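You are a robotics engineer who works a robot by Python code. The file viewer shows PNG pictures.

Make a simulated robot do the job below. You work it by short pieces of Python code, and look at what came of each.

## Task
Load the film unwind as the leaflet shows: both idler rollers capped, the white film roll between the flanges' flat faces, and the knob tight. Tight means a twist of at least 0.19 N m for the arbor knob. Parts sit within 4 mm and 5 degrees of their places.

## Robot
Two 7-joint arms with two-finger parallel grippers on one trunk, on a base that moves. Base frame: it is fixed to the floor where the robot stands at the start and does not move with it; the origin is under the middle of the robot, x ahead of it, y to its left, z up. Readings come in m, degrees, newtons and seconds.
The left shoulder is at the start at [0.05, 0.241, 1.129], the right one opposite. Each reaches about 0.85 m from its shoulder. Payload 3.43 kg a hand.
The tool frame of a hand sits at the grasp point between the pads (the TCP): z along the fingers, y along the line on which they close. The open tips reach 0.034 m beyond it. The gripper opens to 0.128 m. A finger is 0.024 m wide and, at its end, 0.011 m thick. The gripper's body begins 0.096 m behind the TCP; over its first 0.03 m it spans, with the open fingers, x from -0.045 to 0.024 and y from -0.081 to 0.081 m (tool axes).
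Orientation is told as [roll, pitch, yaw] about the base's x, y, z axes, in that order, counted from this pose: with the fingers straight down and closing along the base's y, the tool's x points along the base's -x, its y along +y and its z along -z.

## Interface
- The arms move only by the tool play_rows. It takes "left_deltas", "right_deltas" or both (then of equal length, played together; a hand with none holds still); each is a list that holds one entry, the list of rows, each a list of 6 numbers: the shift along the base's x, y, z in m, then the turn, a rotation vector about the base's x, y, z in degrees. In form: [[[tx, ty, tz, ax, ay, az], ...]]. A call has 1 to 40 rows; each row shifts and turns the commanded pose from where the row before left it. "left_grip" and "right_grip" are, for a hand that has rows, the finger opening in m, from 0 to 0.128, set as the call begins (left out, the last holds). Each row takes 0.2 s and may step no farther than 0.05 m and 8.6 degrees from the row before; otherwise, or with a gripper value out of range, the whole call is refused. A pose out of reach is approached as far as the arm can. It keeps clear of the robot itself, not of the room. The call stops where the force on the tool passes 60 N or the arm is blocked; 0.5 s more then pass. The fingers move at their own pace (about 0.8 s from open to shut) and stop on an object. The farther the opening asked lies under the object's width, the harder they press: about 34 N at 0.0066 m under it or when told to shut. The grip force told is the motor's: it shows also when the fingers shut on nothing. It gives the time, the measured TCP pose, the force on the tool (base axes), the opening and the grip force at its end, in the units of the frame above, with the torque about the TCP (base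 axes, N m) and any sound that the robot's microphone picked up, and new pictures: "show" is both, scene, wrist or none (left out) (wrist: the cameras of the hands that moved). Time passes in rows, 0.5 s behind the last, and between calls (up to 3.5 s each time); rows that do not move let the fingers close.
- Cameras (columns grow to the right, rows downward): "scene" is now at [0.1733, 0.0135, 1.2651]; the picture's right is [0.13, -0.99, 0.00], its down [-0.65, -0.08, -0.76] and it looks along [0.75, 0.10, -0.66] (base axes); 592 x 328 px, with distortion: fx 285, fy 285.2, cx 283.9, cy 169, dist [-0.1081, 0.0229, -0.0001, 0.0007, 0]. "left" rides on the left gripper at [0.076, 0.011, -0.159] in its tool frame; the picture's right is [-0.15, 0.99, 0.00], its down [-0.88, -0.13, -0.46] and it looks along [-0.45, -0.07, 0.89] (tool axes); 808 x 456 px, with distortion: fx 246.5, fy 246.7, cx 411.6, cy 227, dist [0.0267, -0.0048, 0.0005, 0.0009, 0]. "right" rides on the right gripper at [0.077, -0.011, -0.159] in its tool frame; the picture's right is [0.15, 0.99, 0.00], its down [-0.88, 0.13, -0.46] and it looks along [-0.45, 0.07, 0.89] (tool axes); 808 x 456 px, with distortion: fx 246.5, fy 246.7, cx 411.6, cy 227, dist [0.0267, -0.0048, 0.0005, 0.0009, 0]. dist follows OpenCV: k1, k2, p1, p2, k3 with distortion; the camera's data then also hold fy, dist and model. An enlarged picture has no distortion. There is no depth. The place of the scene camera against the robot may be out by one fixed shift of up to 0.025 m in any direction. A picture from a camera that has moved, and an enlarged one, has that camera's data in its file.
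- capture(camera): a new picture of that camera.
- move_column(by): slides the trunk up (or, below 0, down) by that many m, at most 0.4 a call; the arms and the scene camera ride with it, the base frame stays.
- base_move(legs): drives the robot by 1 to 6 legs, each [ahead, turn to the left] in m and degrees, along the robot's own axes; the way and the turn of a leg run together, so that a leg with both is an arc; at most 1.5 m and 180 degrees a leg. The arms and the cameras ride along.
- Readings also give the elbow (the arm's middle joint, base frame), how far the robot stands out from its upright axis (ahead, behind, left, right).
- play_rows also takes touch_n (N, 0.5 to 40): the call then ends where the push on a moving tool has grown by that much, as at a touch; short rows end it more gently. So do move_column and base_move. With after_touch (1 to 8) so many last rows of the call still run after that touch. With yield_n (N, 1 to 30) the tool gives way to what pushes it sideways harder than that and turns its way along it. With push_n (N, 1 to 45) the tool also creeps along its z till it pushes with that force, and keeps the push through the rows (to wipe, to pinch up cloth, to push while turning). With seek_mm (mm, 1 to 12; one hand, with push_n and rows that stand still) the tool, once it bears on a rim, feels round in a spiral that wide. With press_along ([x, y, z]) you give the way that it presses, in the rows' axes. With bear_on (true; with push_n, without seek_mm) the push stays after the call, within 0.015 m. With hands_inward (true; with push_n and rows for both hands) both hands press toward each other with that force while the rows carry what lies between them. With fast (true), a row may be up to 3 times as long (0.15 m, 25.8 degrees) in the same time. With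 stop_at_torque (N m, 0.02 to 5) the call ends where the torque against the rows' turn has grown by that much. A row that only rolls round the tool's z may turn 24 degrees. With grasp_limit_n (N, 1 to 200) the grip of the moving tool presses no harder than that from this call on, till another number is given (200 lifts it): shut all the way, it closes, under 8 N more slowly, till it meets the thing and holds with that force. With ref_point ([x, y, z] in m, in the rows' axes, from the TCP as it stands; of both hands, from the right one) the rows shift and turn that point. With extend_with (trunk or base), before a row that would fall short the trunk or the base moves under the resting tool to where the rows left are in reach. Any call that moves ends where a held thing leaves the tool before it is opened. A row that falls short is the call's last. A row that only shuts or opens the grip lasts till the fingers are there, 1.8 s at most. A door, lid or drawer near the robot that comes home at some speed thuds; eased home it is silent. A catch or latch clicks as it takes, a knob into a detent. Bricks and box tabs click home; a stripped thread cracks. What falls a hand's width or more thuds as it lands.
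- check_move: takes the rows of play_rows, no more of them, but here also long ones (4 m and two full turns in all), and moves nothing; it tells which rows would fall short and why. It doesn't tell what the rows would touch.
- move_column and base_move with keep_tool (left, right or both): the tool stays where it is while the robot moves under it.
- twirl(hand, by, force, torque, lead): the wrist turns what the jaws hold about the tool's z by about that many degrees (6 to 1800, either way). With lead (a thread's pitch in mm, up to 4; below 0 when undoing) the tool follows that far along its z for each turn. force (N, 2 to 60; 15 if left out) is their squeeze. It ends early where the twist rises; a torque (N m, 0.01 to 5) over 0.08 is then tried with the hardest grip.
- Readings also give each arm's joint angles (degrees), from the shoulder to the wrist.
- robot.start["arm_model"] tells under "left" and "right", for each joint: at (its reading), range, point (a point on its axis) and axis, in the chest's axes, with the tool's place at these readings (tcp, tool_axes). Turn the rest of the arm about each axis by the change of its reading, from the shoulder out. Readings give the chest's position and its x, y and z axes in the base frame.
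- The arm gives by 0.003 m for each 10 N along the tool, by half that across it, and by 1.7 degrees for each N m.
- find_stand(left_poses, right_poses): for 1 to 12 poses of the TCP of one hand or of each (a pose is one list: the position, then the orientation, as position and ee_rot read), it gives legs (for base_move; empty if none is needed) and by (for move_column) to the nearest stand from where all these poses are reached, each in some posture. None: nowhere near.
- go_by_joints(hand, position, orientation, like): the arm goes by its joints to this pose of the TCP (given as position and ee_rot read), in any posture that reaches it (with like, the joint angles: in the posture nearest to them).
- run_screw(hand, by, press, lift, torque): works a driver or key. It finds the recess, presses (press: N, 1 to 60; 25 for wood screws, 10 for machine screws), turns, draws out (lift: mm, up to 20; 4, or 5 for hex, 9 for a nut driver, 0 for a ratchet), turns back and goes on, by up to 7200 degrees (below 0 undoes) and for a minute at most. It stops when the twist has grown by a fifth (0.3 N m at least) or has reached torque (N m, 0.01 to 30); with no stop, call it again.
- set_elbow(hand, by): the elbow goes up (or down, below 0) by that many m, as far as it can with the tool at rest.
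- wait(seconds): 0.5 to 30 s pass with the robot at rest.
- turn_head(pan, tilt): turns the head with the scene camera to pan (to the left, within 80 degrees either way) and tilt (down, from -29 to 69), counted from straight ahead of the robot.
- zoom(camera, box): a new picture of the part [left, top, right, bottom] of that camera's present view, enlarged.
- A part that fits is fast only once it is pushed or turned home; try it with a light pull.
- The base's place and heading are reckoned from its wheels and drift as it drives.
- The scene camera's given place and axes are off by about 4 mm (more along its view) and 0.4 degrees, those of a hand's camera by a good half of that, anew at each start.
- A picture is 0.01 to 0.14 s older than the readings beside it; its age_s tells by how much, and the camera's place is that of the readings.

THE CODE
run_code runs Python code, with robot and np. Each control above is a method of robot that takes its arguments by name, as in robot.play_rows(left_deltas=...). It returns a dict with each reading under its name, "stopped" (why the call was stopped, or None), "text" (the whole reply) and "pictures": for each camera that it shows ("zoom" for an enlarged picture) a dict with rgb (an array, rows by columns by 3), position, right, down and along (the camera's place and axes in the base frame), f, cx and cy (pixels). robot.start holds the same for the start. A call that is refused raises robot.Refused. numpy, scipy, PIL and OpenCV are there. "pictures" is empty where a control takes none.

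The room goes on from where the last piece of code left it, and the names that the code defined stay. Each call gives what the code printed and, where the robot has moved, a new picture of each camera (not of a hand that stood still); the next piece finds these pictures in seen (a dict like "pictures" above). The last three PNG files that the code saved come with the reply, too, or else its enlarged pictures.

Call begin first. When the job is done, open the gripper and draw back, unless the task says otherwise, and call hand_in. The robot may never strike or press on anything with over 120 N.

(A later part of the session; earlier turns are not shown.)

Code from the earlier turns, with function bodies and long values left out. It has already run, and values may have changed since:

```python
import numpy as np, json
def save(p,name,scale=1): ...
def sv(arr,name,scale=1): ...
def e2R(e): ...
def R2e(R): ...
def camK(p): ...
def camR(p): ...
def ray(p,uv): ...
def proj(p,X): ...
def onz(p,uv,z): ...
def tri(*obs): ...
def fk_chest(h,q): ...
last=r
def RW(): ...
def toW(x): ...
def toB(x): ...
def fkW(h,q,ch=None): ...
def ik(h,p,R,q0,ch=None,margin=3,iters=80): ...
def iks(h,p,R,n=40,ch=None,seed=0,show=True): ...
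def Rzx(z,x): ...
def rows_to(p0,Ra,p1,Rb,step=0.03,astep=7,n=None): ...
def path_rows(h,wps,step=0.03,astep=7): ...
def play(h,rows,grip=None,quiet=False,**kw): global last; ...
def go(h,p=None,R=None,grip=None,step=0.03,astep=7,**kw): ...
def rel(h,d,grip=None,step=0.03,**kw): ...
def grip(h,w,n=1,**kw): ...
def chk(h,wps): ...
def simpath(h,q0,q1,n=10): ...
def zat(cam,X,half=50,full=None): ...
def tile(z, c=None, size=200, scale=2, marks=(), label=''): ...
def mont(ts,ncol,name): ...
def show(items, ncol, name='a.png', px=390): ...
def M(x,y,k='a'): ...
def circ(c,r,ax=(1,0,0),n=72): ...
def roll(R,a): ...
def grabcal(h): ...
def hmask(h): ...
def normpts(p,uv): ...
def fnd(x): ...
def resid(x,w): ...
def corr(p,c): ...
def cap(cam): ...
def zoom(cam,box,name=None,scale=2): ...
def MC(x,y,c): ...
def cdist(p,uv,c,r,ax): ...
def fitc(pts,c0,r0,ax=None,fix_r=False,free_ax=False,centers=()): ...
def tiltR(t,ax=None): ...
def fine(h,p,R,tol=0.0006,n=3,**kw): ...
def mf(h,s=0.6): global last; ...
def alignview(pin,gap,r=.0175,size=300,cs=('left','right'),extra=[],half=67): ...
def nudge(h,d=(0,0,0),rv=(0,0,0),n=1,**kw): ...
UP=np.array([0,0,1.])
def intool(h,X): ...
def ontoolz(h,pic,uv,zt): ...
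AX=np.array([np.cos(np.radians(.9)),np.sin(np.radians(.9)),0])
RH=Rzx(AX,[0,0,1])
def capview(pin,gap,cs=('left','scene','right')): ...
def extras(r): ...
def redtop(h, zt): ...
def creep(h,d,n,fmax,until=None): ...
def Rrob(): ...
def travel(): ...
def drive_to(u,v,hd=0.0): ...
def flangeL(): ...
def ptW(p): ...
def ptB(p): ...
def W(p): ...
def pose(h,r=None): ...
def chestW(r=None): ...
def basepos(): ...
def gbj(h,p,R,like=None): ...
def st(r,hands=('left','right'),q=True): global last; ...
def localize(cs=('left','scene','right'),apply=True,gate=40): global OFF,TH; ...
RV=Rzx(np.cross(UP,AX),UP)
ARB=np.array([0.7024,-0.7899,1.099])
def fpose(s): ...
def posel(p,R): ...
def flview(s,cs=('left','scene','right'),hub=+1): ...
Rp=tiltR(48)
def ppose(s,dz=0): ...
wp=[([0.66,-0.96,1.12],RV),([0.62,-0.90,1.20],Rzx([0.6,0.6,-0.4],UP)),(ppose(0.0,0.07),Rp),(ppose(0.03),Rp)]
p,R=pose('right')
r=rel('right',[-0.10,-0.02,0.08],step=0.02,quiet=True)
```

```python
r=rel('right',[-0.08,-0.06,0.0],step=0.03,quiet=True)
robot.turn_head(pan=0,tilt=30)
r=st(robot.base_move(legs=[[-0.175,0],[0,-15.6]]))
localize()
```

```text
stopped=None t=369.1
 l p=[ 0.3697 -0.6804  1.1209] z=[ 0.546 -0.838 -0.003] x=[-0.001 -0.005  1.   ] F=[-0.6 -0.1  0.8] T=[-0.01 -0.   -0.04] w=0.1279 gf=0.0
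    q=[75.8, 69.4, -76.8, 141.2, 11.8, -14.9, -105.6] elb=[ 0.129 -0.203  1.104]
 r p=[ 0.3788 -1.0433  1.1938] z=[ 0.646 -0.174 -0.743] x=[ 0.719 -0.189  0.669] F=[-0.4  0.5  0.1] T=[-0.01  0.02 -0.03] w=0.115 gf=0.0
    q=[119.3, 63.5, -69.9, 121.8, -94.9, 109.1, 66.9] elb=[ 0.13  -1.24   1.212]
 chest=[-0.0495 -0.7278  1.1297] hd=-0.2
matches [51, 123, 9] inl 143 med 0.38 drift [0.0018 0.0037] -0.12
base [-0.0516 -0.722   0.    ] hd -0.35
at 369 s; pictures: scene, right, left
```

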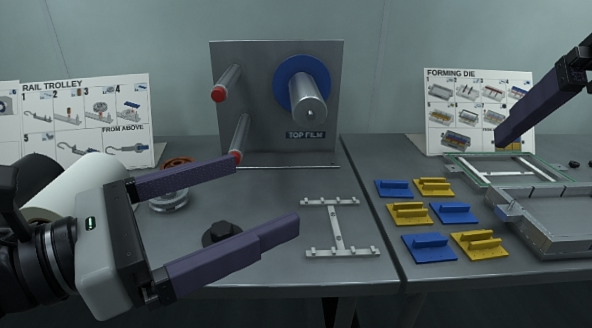

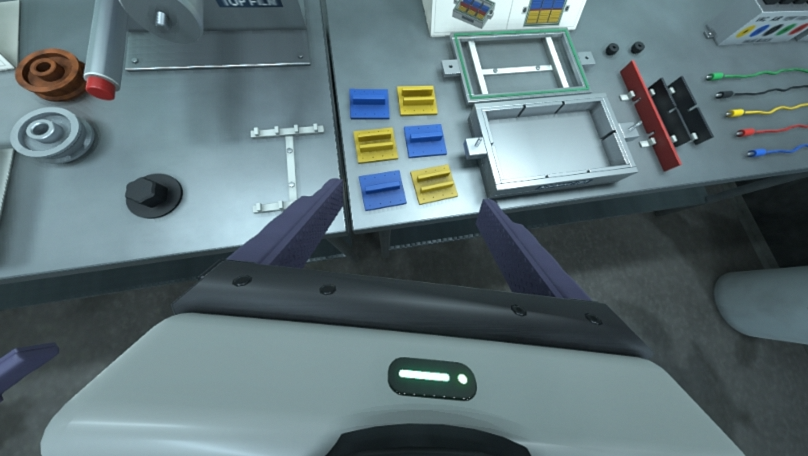

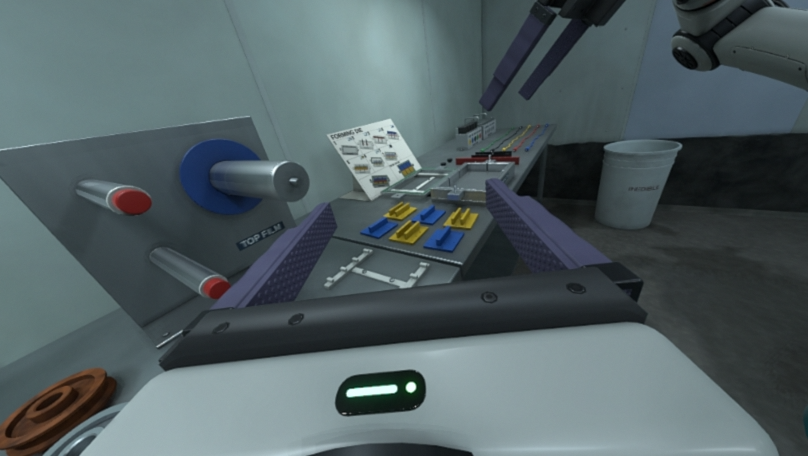

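```python
LF=np.cross(UP,AX)
Rro=Rzx(AX,LF)
wr0=np.array([0.5056,-0.2783,0.9325])
gro=wr0+AX*(0.095-0.034)+[0,0,0.0534]; pro=wr0-AX*0.06+[0,0,0.0534]
a0_=ARB+[0,0,0.0534]-AX*(0.222-0.061+0.03); a1_=ARB+[0,0,0.0534]-AX*0.036
wp=[([0.46,-0.60,1.14],Rzx([0.9,-0.4,0],UP)),([0.47,-0.48,1.14],RH),([0.45,-0.30,1.10],Rro),(pro,Rro)]
chk('left',wp+[(gro,Rro),(gro+[0,0,0.09],Rro),(a0_+[0,0.4,0],Rro),(a0_,Rro),(a1_,Rro)])
wr_=[([0.48,-1.0,1.14],Rzx([0.7,0.5,-0.3],UP)),([0.50,-0.98,1.07],Rzx([0.35,0.93,0.0],UP))]
chk('right',wr_)
r=play('right',path_rows('right',wr_),grip=0.128)
r=play('left',path_rows('left',wp),grip=0.052)
```

```text
every row is in reach
every row is in reach
stopped=None t=373.2
 r p=[ 0.4996 -0.9788  1.0689] z=[0.351 0.936 0.001] x=[-0.002 -0.001  1.   ] F=[ 0.6  0.3 -0.9] T=[-0.04 -0.01  0.  ] w=0.1281 gf=0.1
    q=[64.8, 68.5, -67.8, 83.6, -7.0, 56.3, -93.1] elb=[ 0.12  -1.248  1.082]
 chest=[-0.0473 -0.7258  1.1331] hd=-0.4
 extra: ["right joints allow a turn about the tool's z of: [290.0, -110.0]"]
stopped=None t=379.2
 l p=[ 0.4466 -0.2783  0.9854] z=[ 1.     0.013 -0.002] x=[-0.013  1.     0.005] F=[-0.2 -0.2 -0.1] T=[ 0.02  0.   -0.01] w=0.052 gf=0.1
    q=[65.7, 100.0, -98.7, 124.1, -57.2, -40.1, 48.5] elb=[-0.027 -0.178  1.135]
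 chest=[-0.0481 -0.7247  1.1245] hd=-0.4
 extra: ["left joints allow a turn about the tool's z of: [220.0, -140.0]"]
at 379 s; pictures: scene, right, left
```

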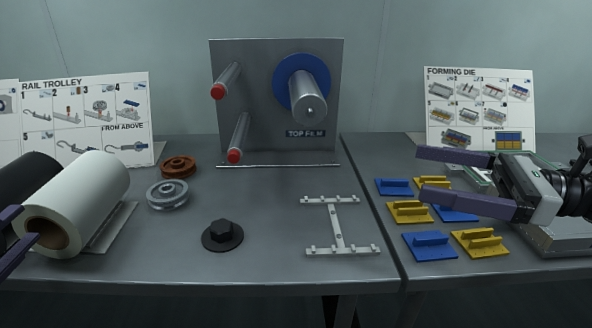

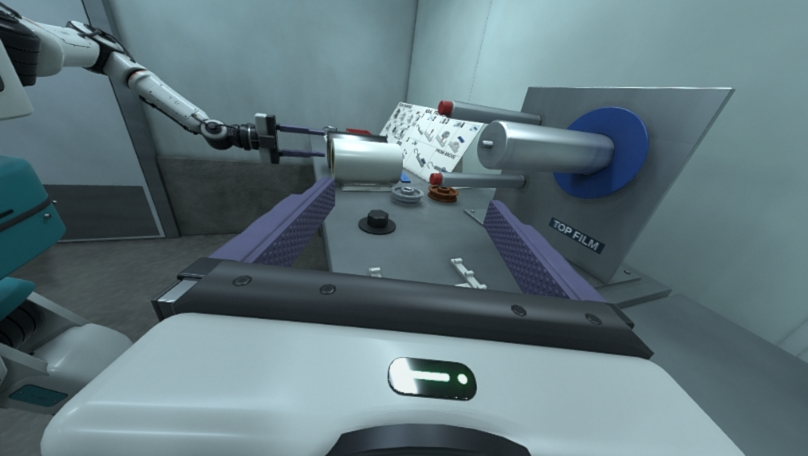

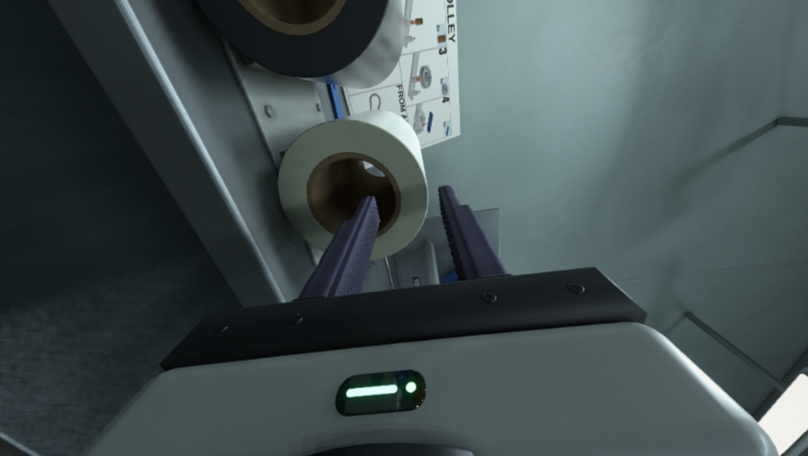

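```python
F={c:cap(c) for c in ('left','scene','right')}
mk=[circ(wr0,.0696),circ(wr0,.039),circ(wr0+AX*.222,.0696),circ(wr0+AX*.222,.039)]
show([(zat('left',wr0+AX*.02,170,F['left']),None,456,mk,'l'),(zat('scene',wr0+AX*.1,115,F['scene']),wr0+AX*.1,340,mk,'s'),(zat('right',wr0+AX*.11,80,F['right']),None,456,mk,'r')],3,px=600)
```

```text
at 379 s; pictures: a.png
```

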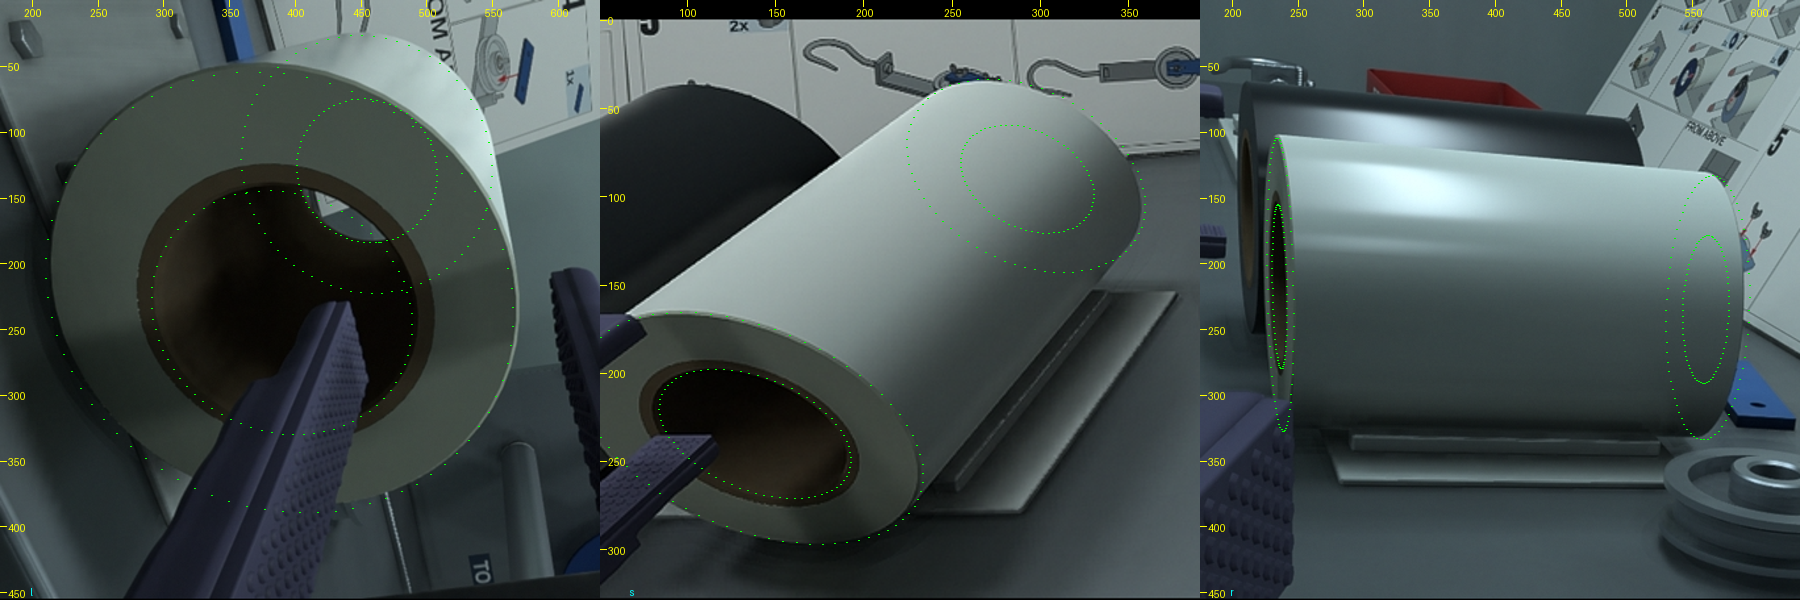

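```python
rel('left',[0,0.001,0.001],quiet=True)
r=rel('left',AX*0.12,step=0.006,touch_n=4)
if not r['stopped']:
    r=grip('left',0.0,n=3); print(mf('left'))
    pl0,Rl0=pose('left')
    ref=zat('left',wr0,230); save(ref,'a.png',1.3)
```

```text
stopped=None t=384.9
 l p=[ 0.5685 -0.2772  0.9873] z=[ 1.     0.013 -0.003] x=[-0.013  1.     0.005] F=[0.1 0.9 0.6] T=[-0.    0.02 -0.01] w=0.052 gf=0.2
    q=[68.3, 80.6, -91.2, 103.0, -46.1, -32.5, 41.6] elb=[ 0.071 -0.181  1.098]
 chest=[-0.0481 -0.7246  1.1245] hd=-0.4
 extra: ["left joints allow a turn about the tool's z of: [220.0, -130.0]"]
stopped=None t=386.3
 l p=[ 0.5685 -0.2771  0.9874] z=[ 1.     0.018 -0.002] x=[-0.018  1.     0.007] F=[ 2.7 -0.5  0.3] T=[ 0.38 -0.79  0.35] w=0.033 gf=33.9
    q=[68.3, 80.6, -91.2, 103.2, -45.8, -32.8, 41.2] elb=[ 0.071 -0.181  1.098]
 chest=[-0.0476 -0.7246  1.1245] hd=-0.4
 extra: ['left_mean force: [0.18, -0.03, 0.55]', 'right_mean force: [0.1, 0.14, 0.15]', "left joints allow a turn about the tool's z of: [220.0, -130.0]"]
[-0.4673 -0.3535  2.52  ]
at 387 s; pictures: scene, right, left, a.png
```

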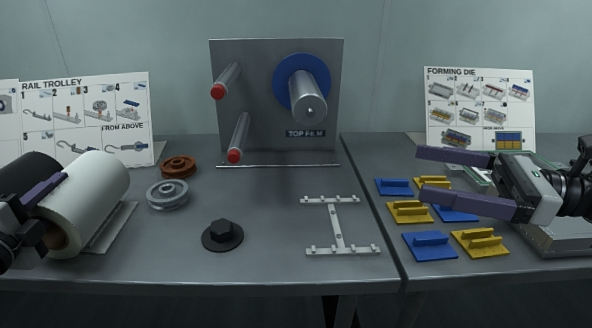

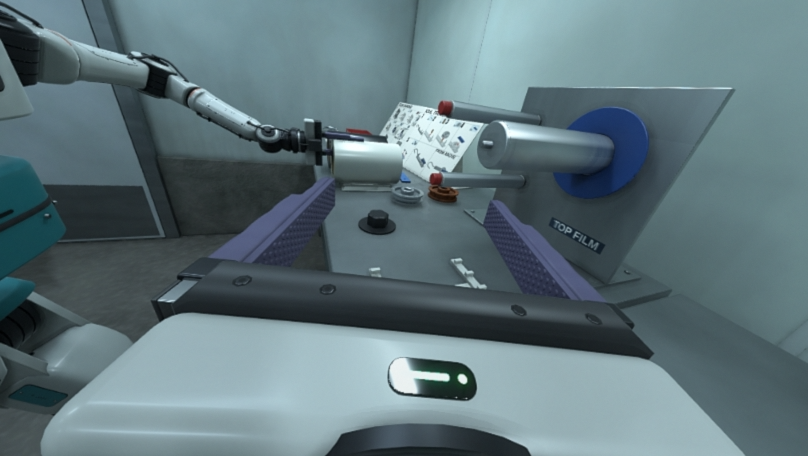

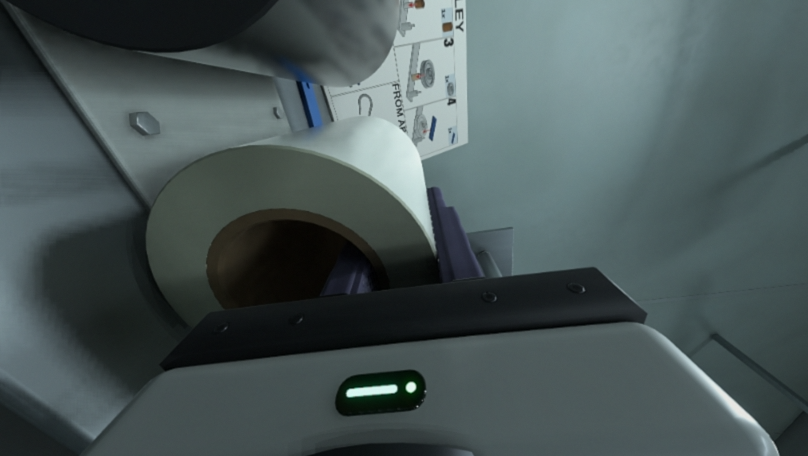

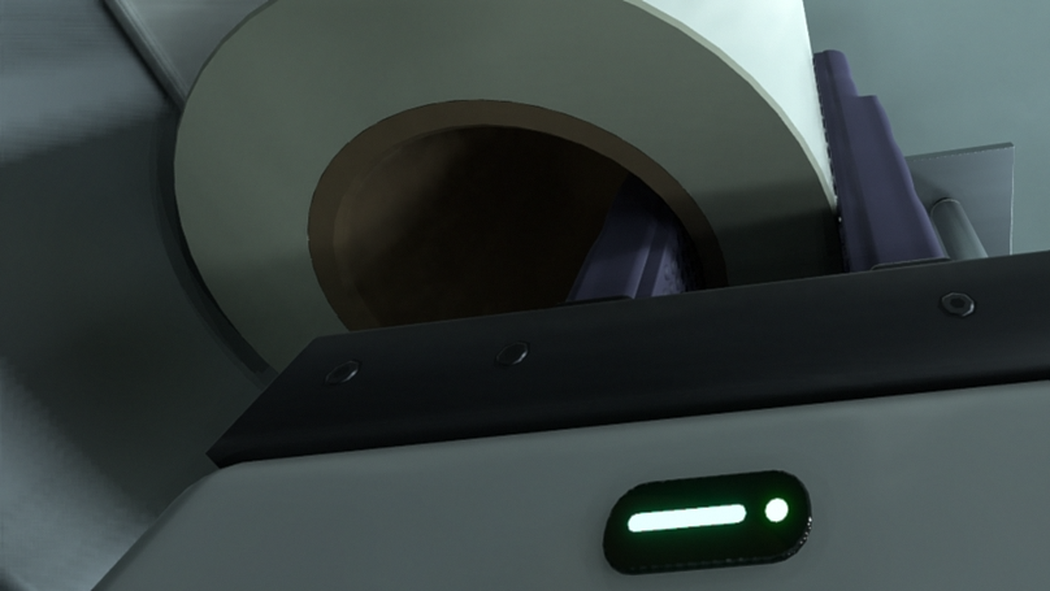

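```python
r=rel('left',[0,0,0.02],step=0.002); print(mf('left',1.0),toW(last['left_ft_torque']))
wT=Rl0.T@(wr0+[0,0.001,0.0005]-pl0); print(wT)
def rollL():
    p,R=pose('left'); return p+R@wT,R[:,2]
c0,a0=rollL()
mk=[circ(c0,.0696,a0),circ(c0+a0*.222,.0696,a0)]
show([(zat('left',c0,230),None,456,mk,'l'),(zat('right',c0+AX*.09,80),None,456,mk,'r')],2,px=600)
```

```text
stopped=None t=389.2
 l p=[ 0.5673 -0.2763  0.9954] z=[ 0.999  0.015 -0.042] x=[-0.015  1.    -0.003] F=[ -0.2   0.1 -20.7] T=[-0.05  0.9   0.03] w=0.0331 gf=33.7
    q=[70.6, 82.2, -90.5, 105.0, -38.3, -29.5, 35.0] elb=[ 0.063 -0.182  1.106]
 chest=[-0.0467 -0.7246  1.1244] hd=-0.4
 extra: ["left joints allow a turn about the tool's z of: [220.0, -140.0]"]
[ -0.0641   0.0748 -21.53  ] [-0.0363  0.9476  0.02  ]
[ 0.0007 -0.0543 -0.0627]
at 390 s; pictures: scene, right, left, a.png
```

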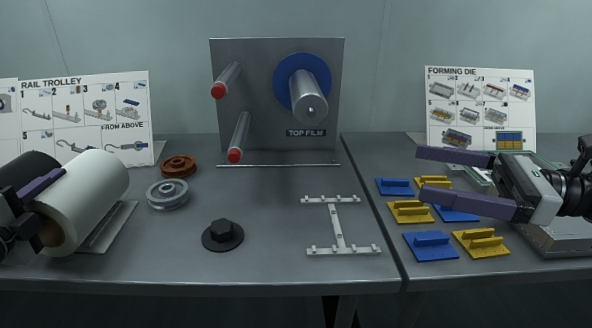

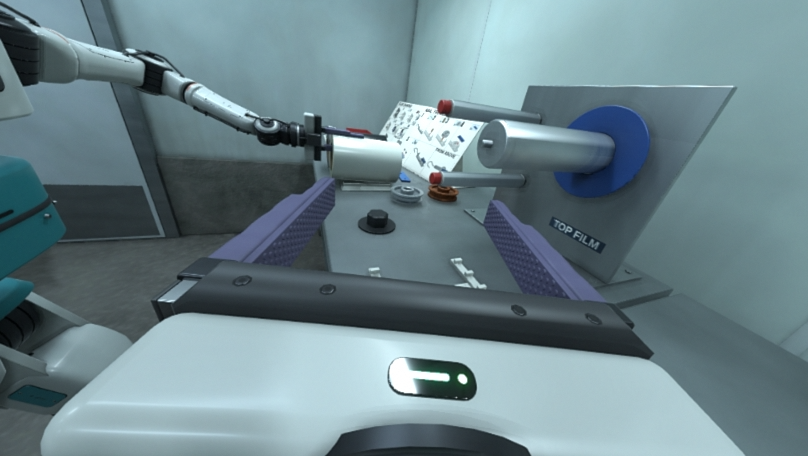

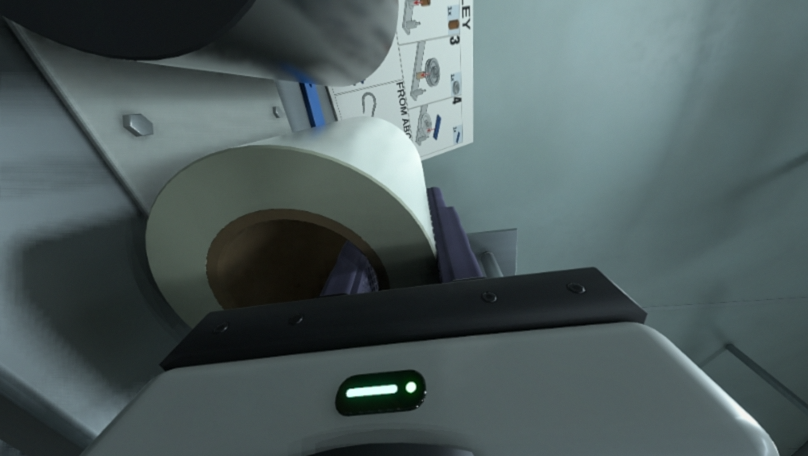

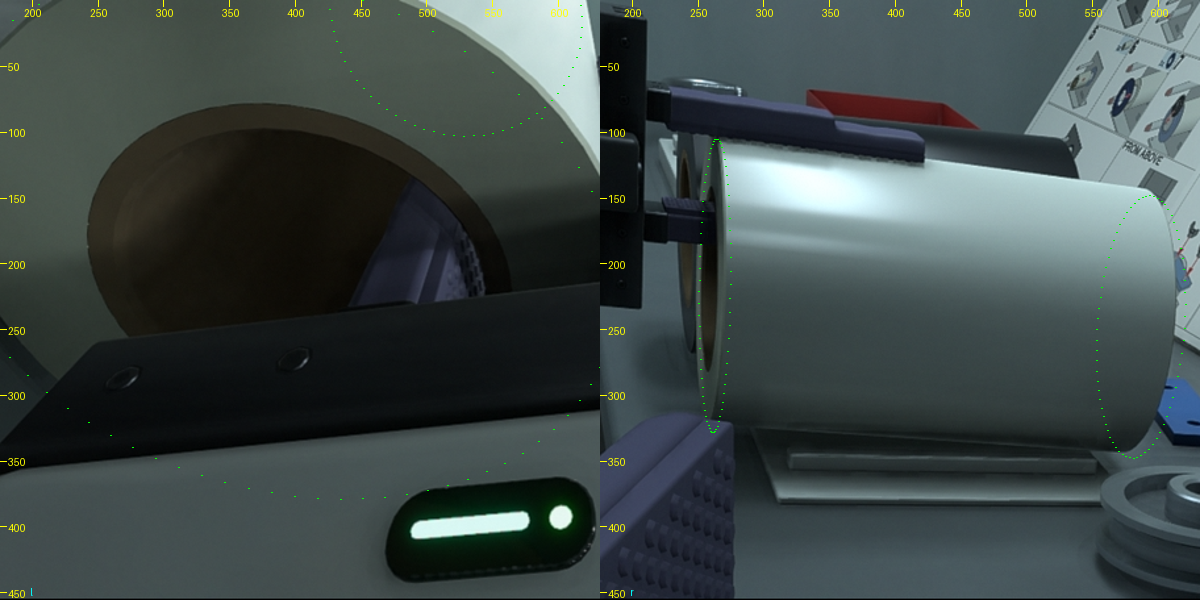

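```python
def rpose(s): return ARB+AX*(s-0.222)-Rro@wT     # far end s beyond the arbor's end
r=go('left',pose('left')[0]+[0,0,0.04],Rro,step=0.006,astep=0.5)
pa=rpose(-0.045)
wp=[([pa[0],-0.285,1.10],Rro),([pa[0],-0.40,pa[2]],Rro),(pa,Rro)]
chk('left',wp+[(rpose(0.12),Rro)])
r=play('left',path_rows('left',wp,step=0.012)); print(mf('left'))
```

```text
stopped=None t=391.9
 l p=[ 0.5682 -0.2749  1.0378] z=[1.    0.015 0.024] x=[-0.015  1.    -0.   ] F=[ -0.6   0.1 -21.1] T=[-0.03  1.    0.02] w=0.0331 gf=34.0
    q=[72.2, 83.6, -87.7, 106.7, -36.8, -29.4, 33.0] elb=[ 0.057 -0.176  1.11 ]
 chest=[-0.0468 -0.7247  1.1244] hd=-0.4
 extra: ["left joints allow a turn about the tool's z of: [210.0, -140.0]"]
every row is in reach
stopped=None t=404.8
 l p=[ 0.4939 -0.7948  1.1617] z=[1.    0.015 0.007] x=[-0.015  1.     0.007] F=[ -0.5  -0.9 -20.7] T=[-0.03  0.98 -0.04] w=0.0331 gf=34.2
    q=[92.0, 0.4, -83.3, 104.4, 1.5, -105.2, -6.7] elb=[ 0.315 -0.505  1.129]
 chest=[-0.0457 -0.7248  1.1155] hd=-0.4
 extra: ["left joints allow a turn about the tool's z of: [210.0, -140.0]"]
[  0.1487   0.1729 -21.73  ]
at 405 s; pictures: scene, right, left
```

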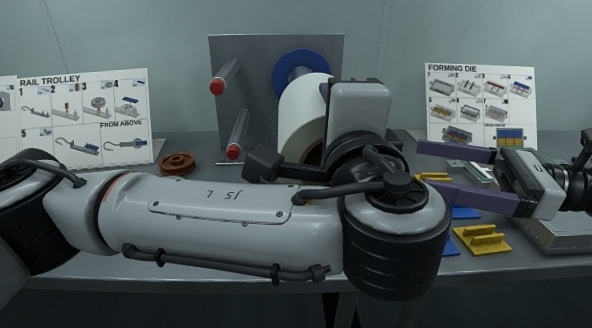

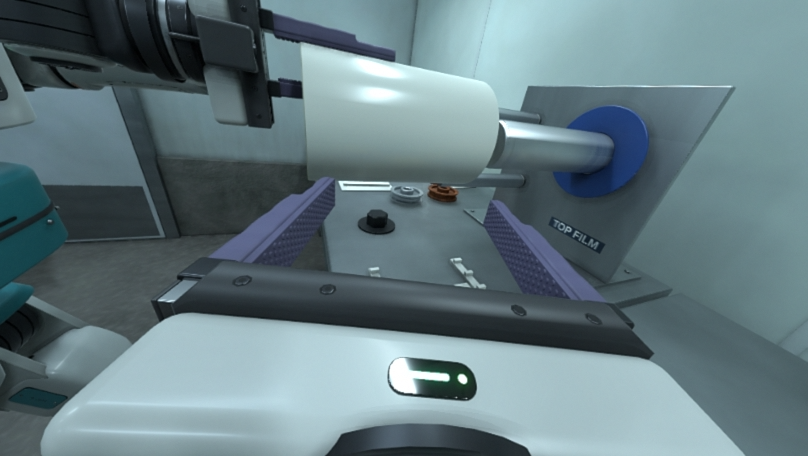

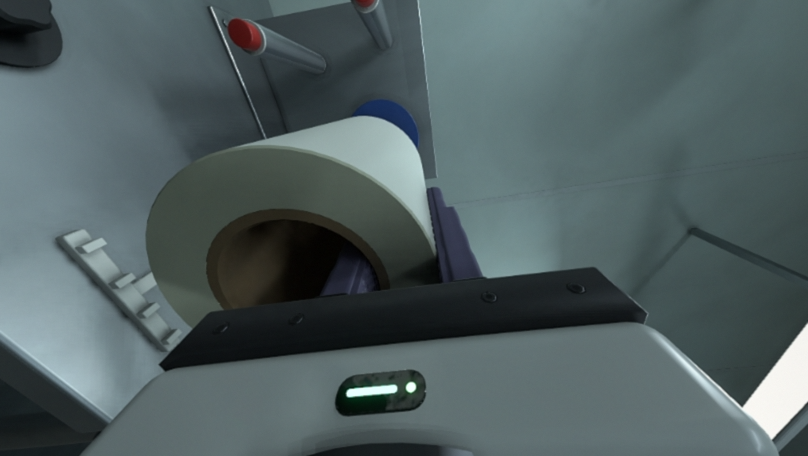

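```python
r=go('left',rpose(-0.035),Rro,step=0.004,astep=0.3); mf('left',1.5); st(last,('left',),q=False)
def rollview(s):
    c1=ARB+AX*s; c0=c1-AX*.222
    mk=[circ(c0,.0696),circ(c0,.0443),circ(c1,.0696),circ(ARB,.0335),circ(ARB+AX*.2457,.085),circ(ARB+AX*.1,.0375)]
    F={c:cap(c) for c in ('left','scene','right')}
    show([(zoom('left',[130,60,530,286]),None,560,mk,'l'),(zoom('scene',[210,40,400,185]),None,380,mk,'s'),(zoom('right',[290,30,670,244]),None,800,mk,'r')],3,px=640)
rollview(-0.035)
```

```text
stopped=None t=406.7
 l p=[ 0.5094 -0.7924  1.1514] z=[ 1.    0.02 -0.  ] x=[-0.02   1.     0.002] F=[  0.5   0.2 -20.7] T=[-0.02  1.02  0.  ] w=0.0331 gf=33.7
    q=[90.9, 0.9, -84.1, 102.3, 0.7, -103.0, -5.9] elb=[ 0.314 -0.502  1.118]
 chest=[-0.0457 -0.7249  1.1155] hd=-0.4
 extra: ["left joints allow a turn about the tool's z of: [210.0, -150.0]"]
stopped=None t=408.2
 l p=[ 0.5092 -0.7925  1.1513] z=[ 1.    0.02 -0.  ] x=[-0.02   1.     0.002] F=[  0.2  -0.9 -22.4] T=[-0.01  0.98 -0.05] w=0.0331 gf=33.8
 chest=[-0.0457 -0.7248  1.1155] hd=-0.4
 extra: ['left_mean force: [-0.03, -0.01, -21.14]', 'right_mean force: [-0.01, 0.04, 0.21]']
at 408 s; pictures: scene, right, left, a.png
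```

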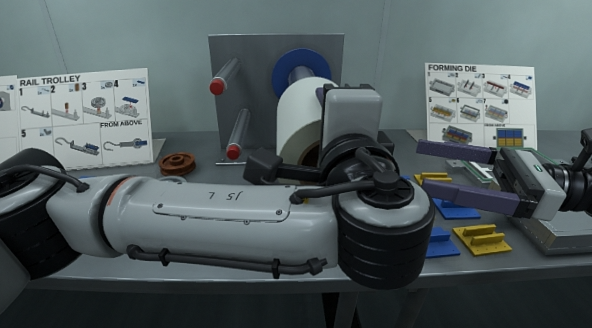

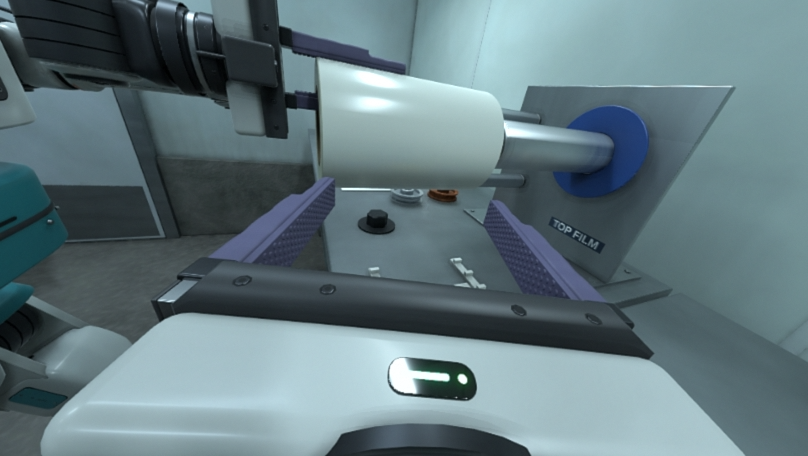

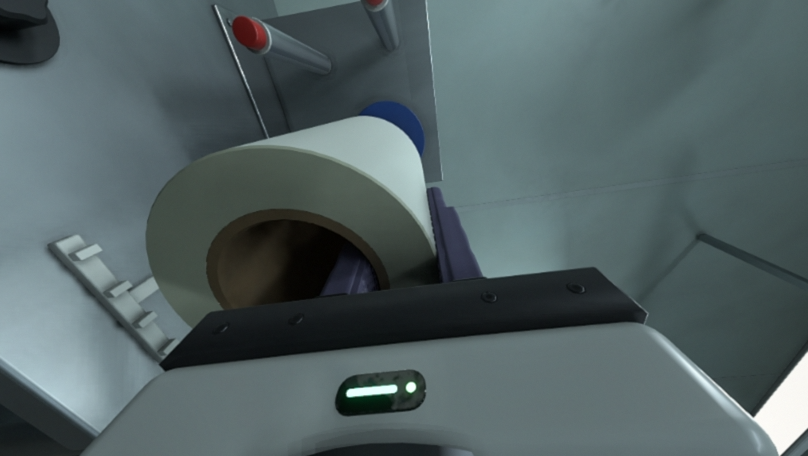

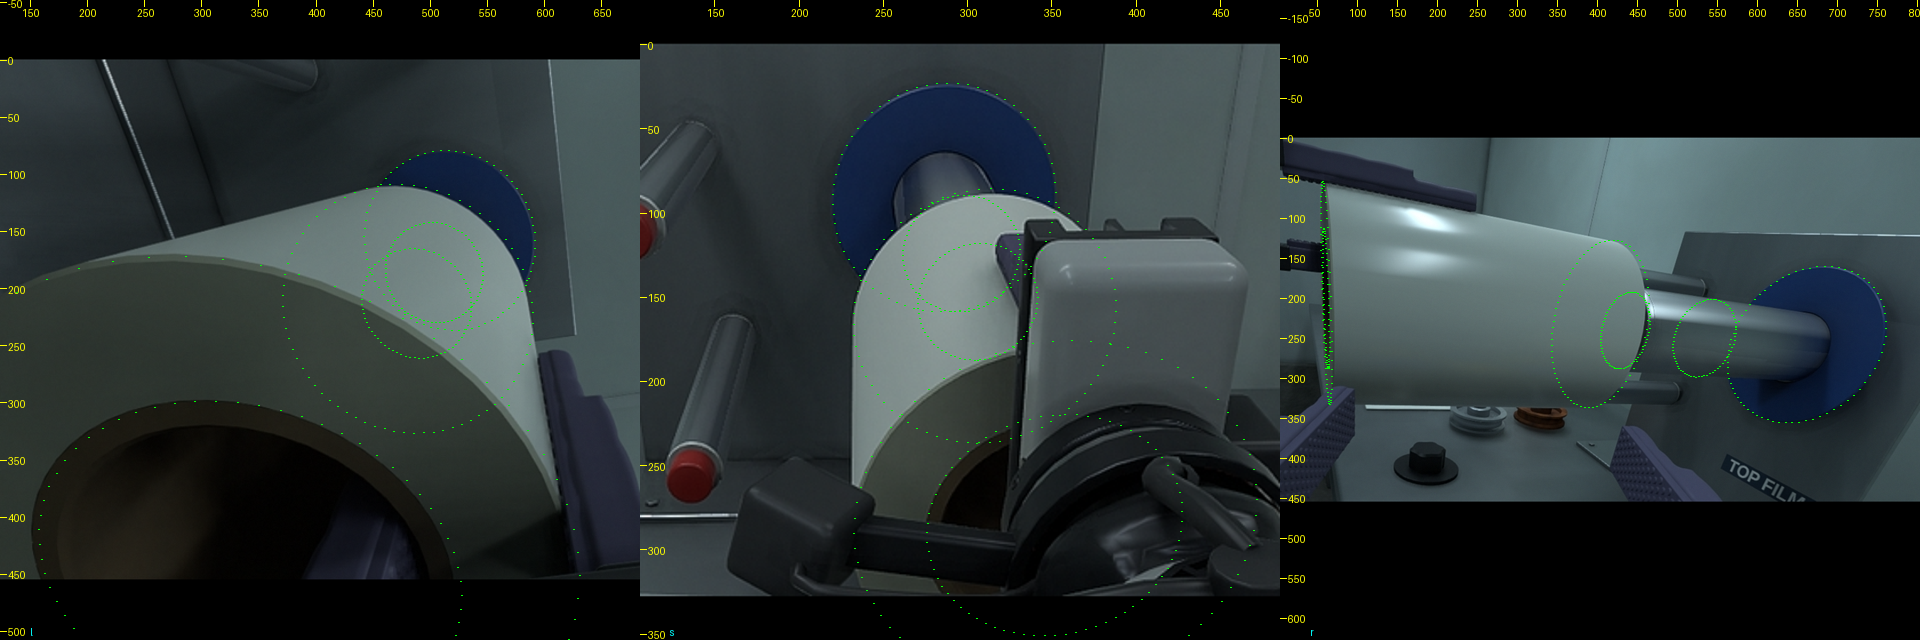

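```python
rel('left',[0,0,0.0015],quiet=True)
def sfar():
    c0,a0=rollL(); return (c0+a0*.222-ARB)@AX
for d,stp in [(0.025,0.004),(0.012,0.002),(0.012,0.002),(0.02,0.003)]:
    r=rel('left',AX*d,step=stp,touch_n=8,quiet=True)
    f=mf('left'); print(pose('left')[0],'s %.4f'%sfar(),f.round(2),toW(last['left_ft_torque']).round(2),extras(r))
    if r['stopped']: break
```

```text
[ 0.5332 -0.7921  1.1536] s -0.0099 [  0.32   0.06 -21.6 ] [-0.    0.98 -0.02] []
[ 0.5461 -0.7906  1.1542] s 0.0030 [ -0.34   0.05 -21.12] [-0.    0.95  0.01] []
[ 0.5565 -0.792   1.1533] s 0.0134 [ -0.3   -0.19 -21.03] [-0.04  0.97  0.  ] []
[ 0.5788 -0.7928  1.1538] s 0.0356 [  0.2    0.58 -21.46] [0.02 0.97 0.15] []
at 418 s; pictures: scene, right, left
```

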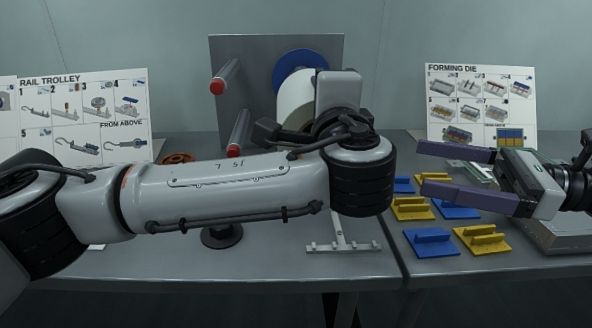

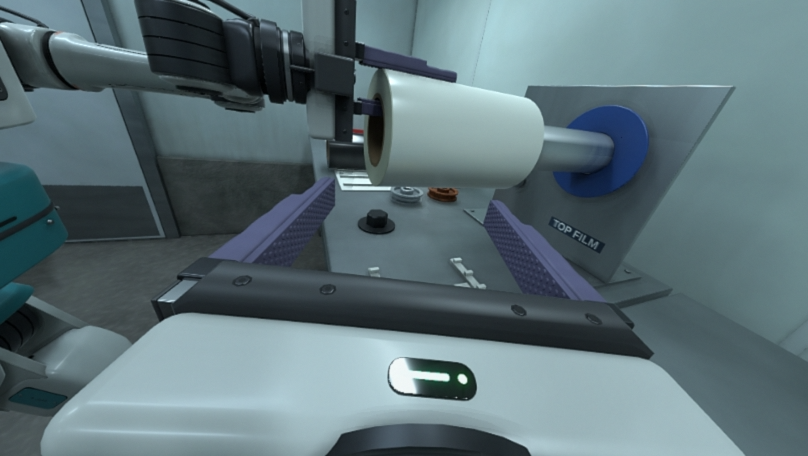

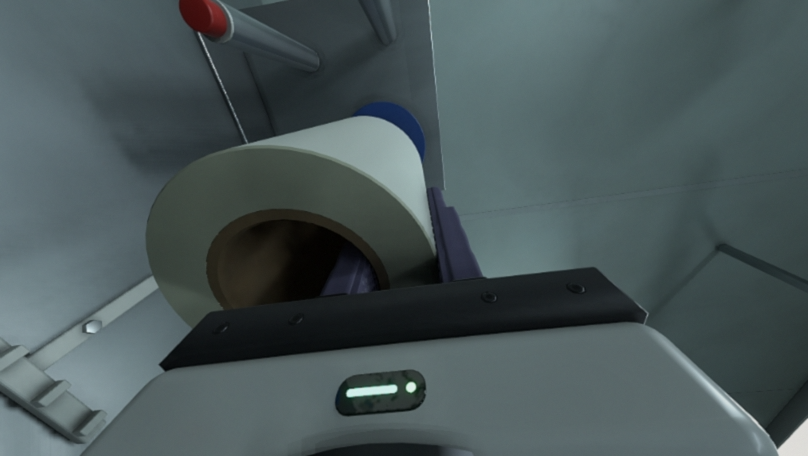

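```python
for d,stp in [(0.035,0.004),(0.035,0.004),(0.0155,0.002)]:
    r=rel('left',AX*d,step=stp,touch_n=8,quiet=True)
    f=mf('left'); print(pose('left')[0],'s %.4f'%sfar(),f.round(2),toW(last['left_ft_torque']).round(2),extras(r))
    if r['stopped']: break
if not r['stopped']:
    for i in range(10):
        r=play('left',[[0,0,-0.0012,0,0,0]]+[[0.]*6]*3,quiet=True); f=toW(r['left_mean force'])
        print(pose('left')[0],pose('left')[1][:,2].round(3),f.round(1),toW(r['left_ft_torque']).round(2))
        if f[2]>-6: break
```

```text
[ 0.6118 -0.7916  1.1541] s 0.0682 [ -0.51   1.57 -21.83] [0.03 1.01 0.2 ] []
[ 0.6485 -0.7911  1.153 ] s 0.1050 [  0.06   0.66 -21.03] [0.04 0.9  0.21] []
[ 0.6634 -0.7891  1.1543] s 0.1200 [  0.19   0.64 -21.15] [0.07 0.91 0.1 ] []
[ 0.6634 -0.7891  1.1543] [ 1.     0.017 -0.005] [  0.4   1.1 -20.7] [0.06 0.94 0.14]
[ 0.6631 -0.7912  1.1531] [ 1.    0.02 -0.  ] [ -0.2   0.9 -20.5] [-0.    0.76  0.12]
[ 0.6631 -0.7911  1.1526] [1.    0.015 0.002] [ -0.3   0.9 -18.1] [0.06 0.75 0.1 ]
[ 0.6631 -0.7911  1.1526] [1.    0.015 0.002] [  0.3   0.4 -16.6] [0.1  0.79 0.07]
[ 0.6629 -0.7908  1.1511] [1.    0.017 0.005] [  0.3   0.8 -15.5] [0.05 0.75 0.09]
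[ 0.6629 -0.7908  1.151 ] [1.    0.017 0.007] [  0.9   1.  -15. ] [0.08 0.67 0.04]
[ 0.6635 -0.7903  1.1514] [1.    0.015 0.016] [  2.9   0.7 -12.1] [ 0.05  0.54 -0.03]
[ 0.6634 -0.7903  1.1512] [1.    0.015 0.017] [ 2.6  0.4 -9.5] [-0.03  0.47 -0.02]
[ 0.6633 -0.7904  1.1511] [1.    0.018 0.021] [ 1.1  0.  -5.9] [0.19 2.67 0.83]
at 435 s; pictures: scene, right, left
```

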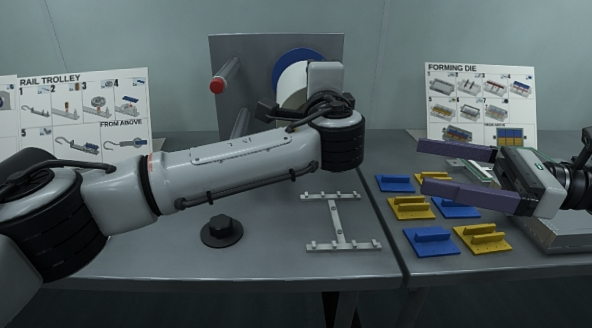

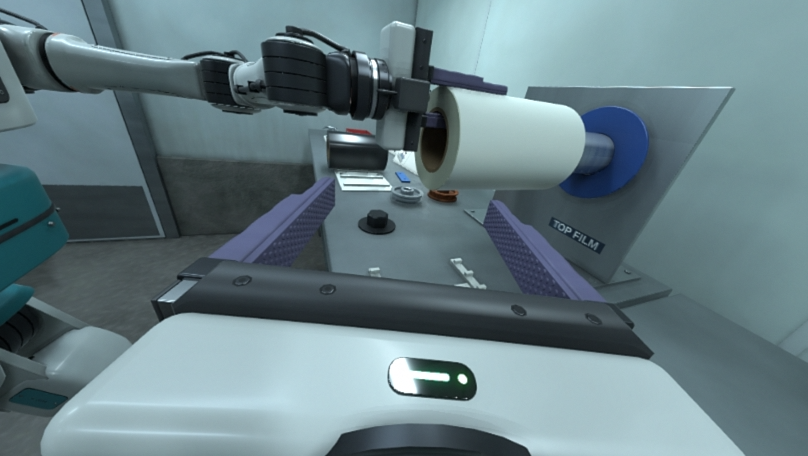

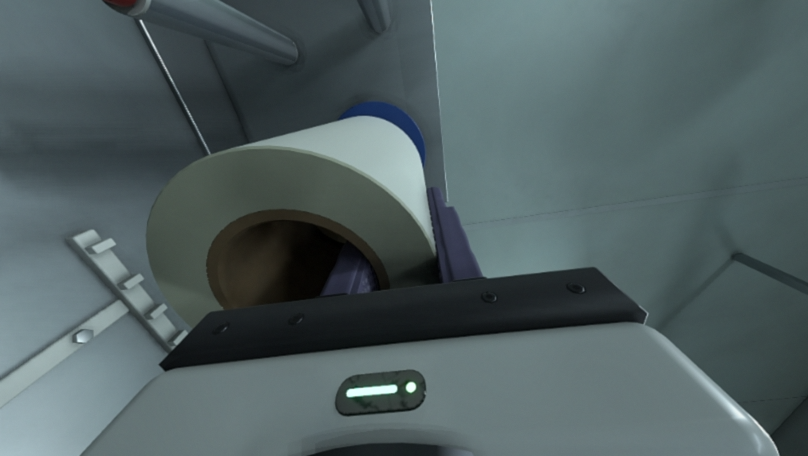

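```python
r=grip('left',0.052,n=4); print(mf('left',1.5)); st(last,('left',))
```

```text
stopped=None t=438.6
 l p=[ 0.6634 -0.7895  1.1457] z=[1.    0.018 0.01 ] x=[-0.018  1.     0.   ] F=[ 0.2 -0.1  0.2] T=[-0.   -0.01 -0.02] w=0.0523 gf=0.1
    q=[90.1, -2.2, -84.1, 68.8, -0.9, -72.4, -5.6] elb=[ 0.312 -0.519  1.113]
 chest=[-0.048  -0.7264  1.1115] hd=-0.4
 extra: ['left_mean force: [0.25, -0.02, -1.35]', 'right_mean force: [0.03, -0.02, 0.14]', "left joints allow a turn about the tool's z of: [190.0, -160.0]"]
[-0.0349  0.1827 -0.04  ]
stopped=None t=440.1
 l p=[ 0.6635 -0.7892  1.1459] z=[1.    0.018 0.01 ] x=[-0.018  1.     0.   ] F=[ 0.2  0.5 -0.3] T=[-0.   -0.01  0.  ] w=0.0523 gf=0.0
    q=[90.1, -2.2, -84.1, 68.8, -0.9, -72.4, -5.6] elb=[ 0.312 -0.519  1.113]
 chest=[-0.0479 -0.7265  1.1115] hd=-0.4
 extra: ['left_mean force: [-0.11, 0.15, -0.04]', 'right_mean force: [0.07, -0.35, 0.01]']
at 440 s; pictures: scene, right, left
```

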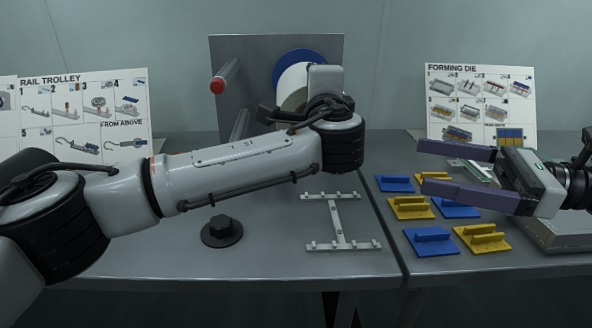

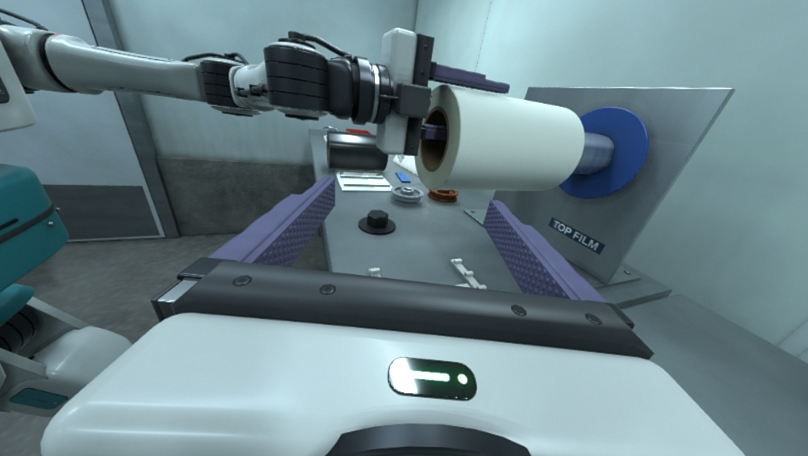

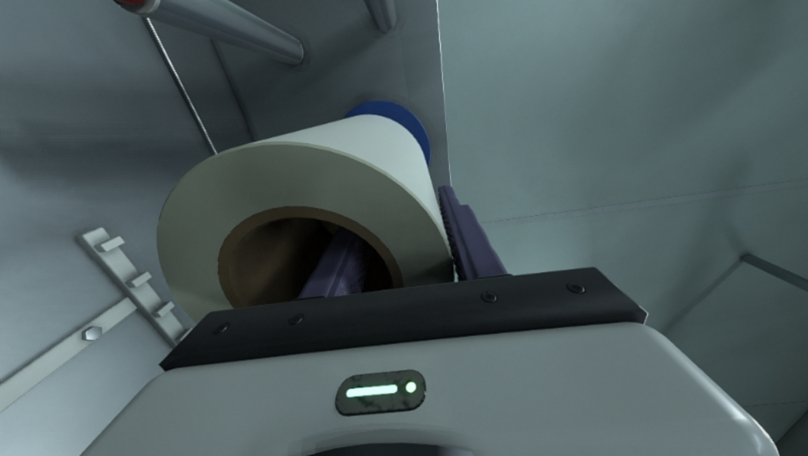

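```python
rel('left',[0,0,0.004],quiet=True)
r=rel('left',-AX*0.115,step=0.008,touch_n=5)
if not r['stopped']:
    pp=ARB+AX*(0.12-0.222-0.034-0.012)
    r=go('left',pp,Rro,grip=0.095,step=0.01)
    for i in range(3):
        r=rel('left',AX*0.04,step=0.004,touch_n=25,quiet=True)
        print(pose('left')[0],toW(r['left_wrist_force']).round(1),mf('left').round(2),toW(last['left_ft_torque']).round(2),extras(r))
        if r['stopped']: break
```

```text
stopped=None t=445.8
 l p=[ 0.5484 -0.7919  1.1489] z=[1.   0.02 0.01] x=[-0.02  1.    0.  ] F=[ 0.   0.3 -0.2] T=[ 0.03 -0.   -0.02] w=0.0523 gf=0.0
    q=[89.0, 1.6, -83.7, 95.5, -1.5, -95.2, -6.4] elb=[ 0.313 -0.498  1.111]
 chest=[-0.0484 -0.7248  1.1153] hd=-0.4
 extra: ["left joints allow a turn about the tool's z of: [200.0, -150.0]"]
stopped=None t=447.3
 l p=[ 0.5544 -0.7924  1.0961] z=[ 1.    0.02 -0.  ] x=[-0.02  1.    0.  ] F=[ 0.4  0.8 -0.1] T=[-0.01 -0.02 -0.03] w=0.095 gf=0.0
    q=[83.9, 1.9, -88.2, 94.4, -6.0, -93.8, -2.1] elb=[ 0.313 -0.498  1.09 ]
 chest=[-0.0475 -0.7244  1.1209] hd=-0.4
 extra: ["left joints allow a turn about the tool's z of: [180.0, -170.0]"]
[ 0.5921 -0.7917  1.0972] [-4.5  0.9 -0.2] [-5.77  1.21 -0.56] [-0.07 -0.09 -0.03] []
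[ 0.6303 -0.7919  1.0984] [-7.7  1.   0.8] [-7.05  1.19  0.24] [-0.06 -0.05 -0.03] []
[ 0.672  -0.7895  1.0983] [-6.9  0.5 -0.4] [-6.46  0.96  0.48] [-0.04 -0.04 -0.03] []
at 456 s; pictures: scene, right, left
```

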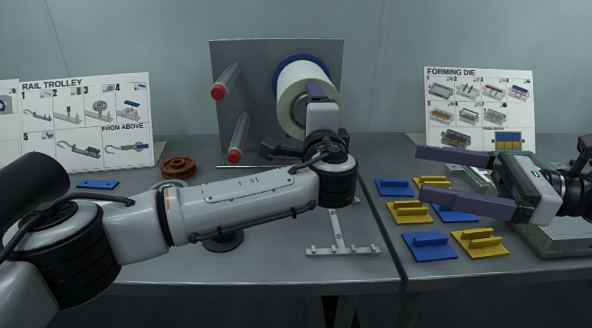

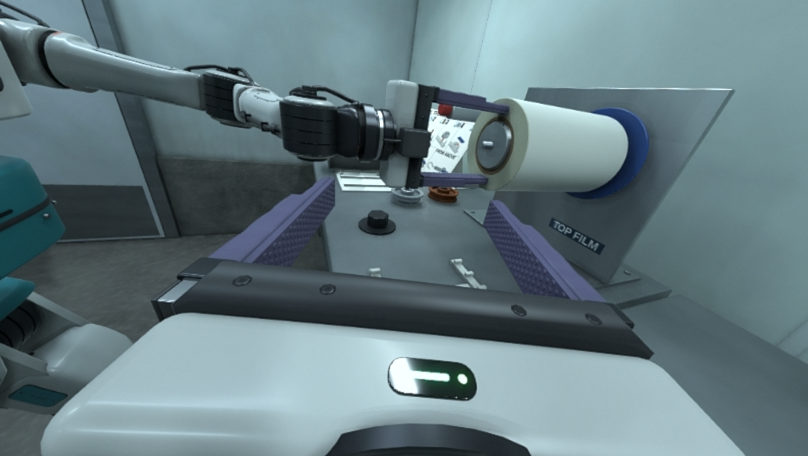

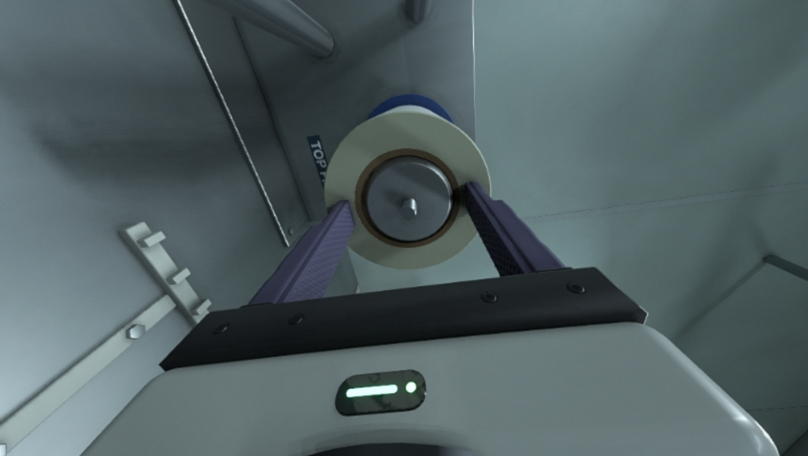

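```python
r=rel('left',AX*0.034,step=0.002,touch_n=9); print(mf('left'))
p,R=pose('left'); print('near face s=',(p+R[:,2]*0.034-ARB)@AX)
r=rel('left',-AX*0.12,step=0.015,quiet=True)
s0=0.0245; c0=ARB+AX*s0-[0,0,.001]
mk=[circ(c0,.0696),circ(c0,.0443),circ(c0+AX*.221,.0696),circ(ARB,.0335),circ(ARB+AX*.2457,.085)]
show([(zat('left',c0,130),None,456,mk,'l'),(zat('right',c0+AX*.08,130),None,600,mk,'r')],2,px=640)
```

```text
stopped=stopped in row 12 (left hand): the force on the tool changed by as much as was asked; the commanded pose now lies on the row's line, as far along as the tool got t=459.1
 l p=[ 0.6929 -0.7883  1.0973] z=[ 1.     0.013 -0.   ] x=[-0.013  1.     0.   ] F=[ 0.2 -0.4  0.1] T=[-0.05  0.01 -0.05] w=0.0949 gf=0.1
    q=[84.3, -4.3, -86.3, 60.1, -6.6, -65.4, -0.8] elb=[ 0.309 -0.529  1.098]
 chest=[-0.0486 -0.725   1.1247] hd=-0.4
 extra: ["left joints allow a turn about the tool's z of: [190.0, -160.0]"]
[-0.2364 -0.264   0.44  ]
near face s= 0.021974278735645444
at 462 s; pictures: scene, right, left, a.png
```

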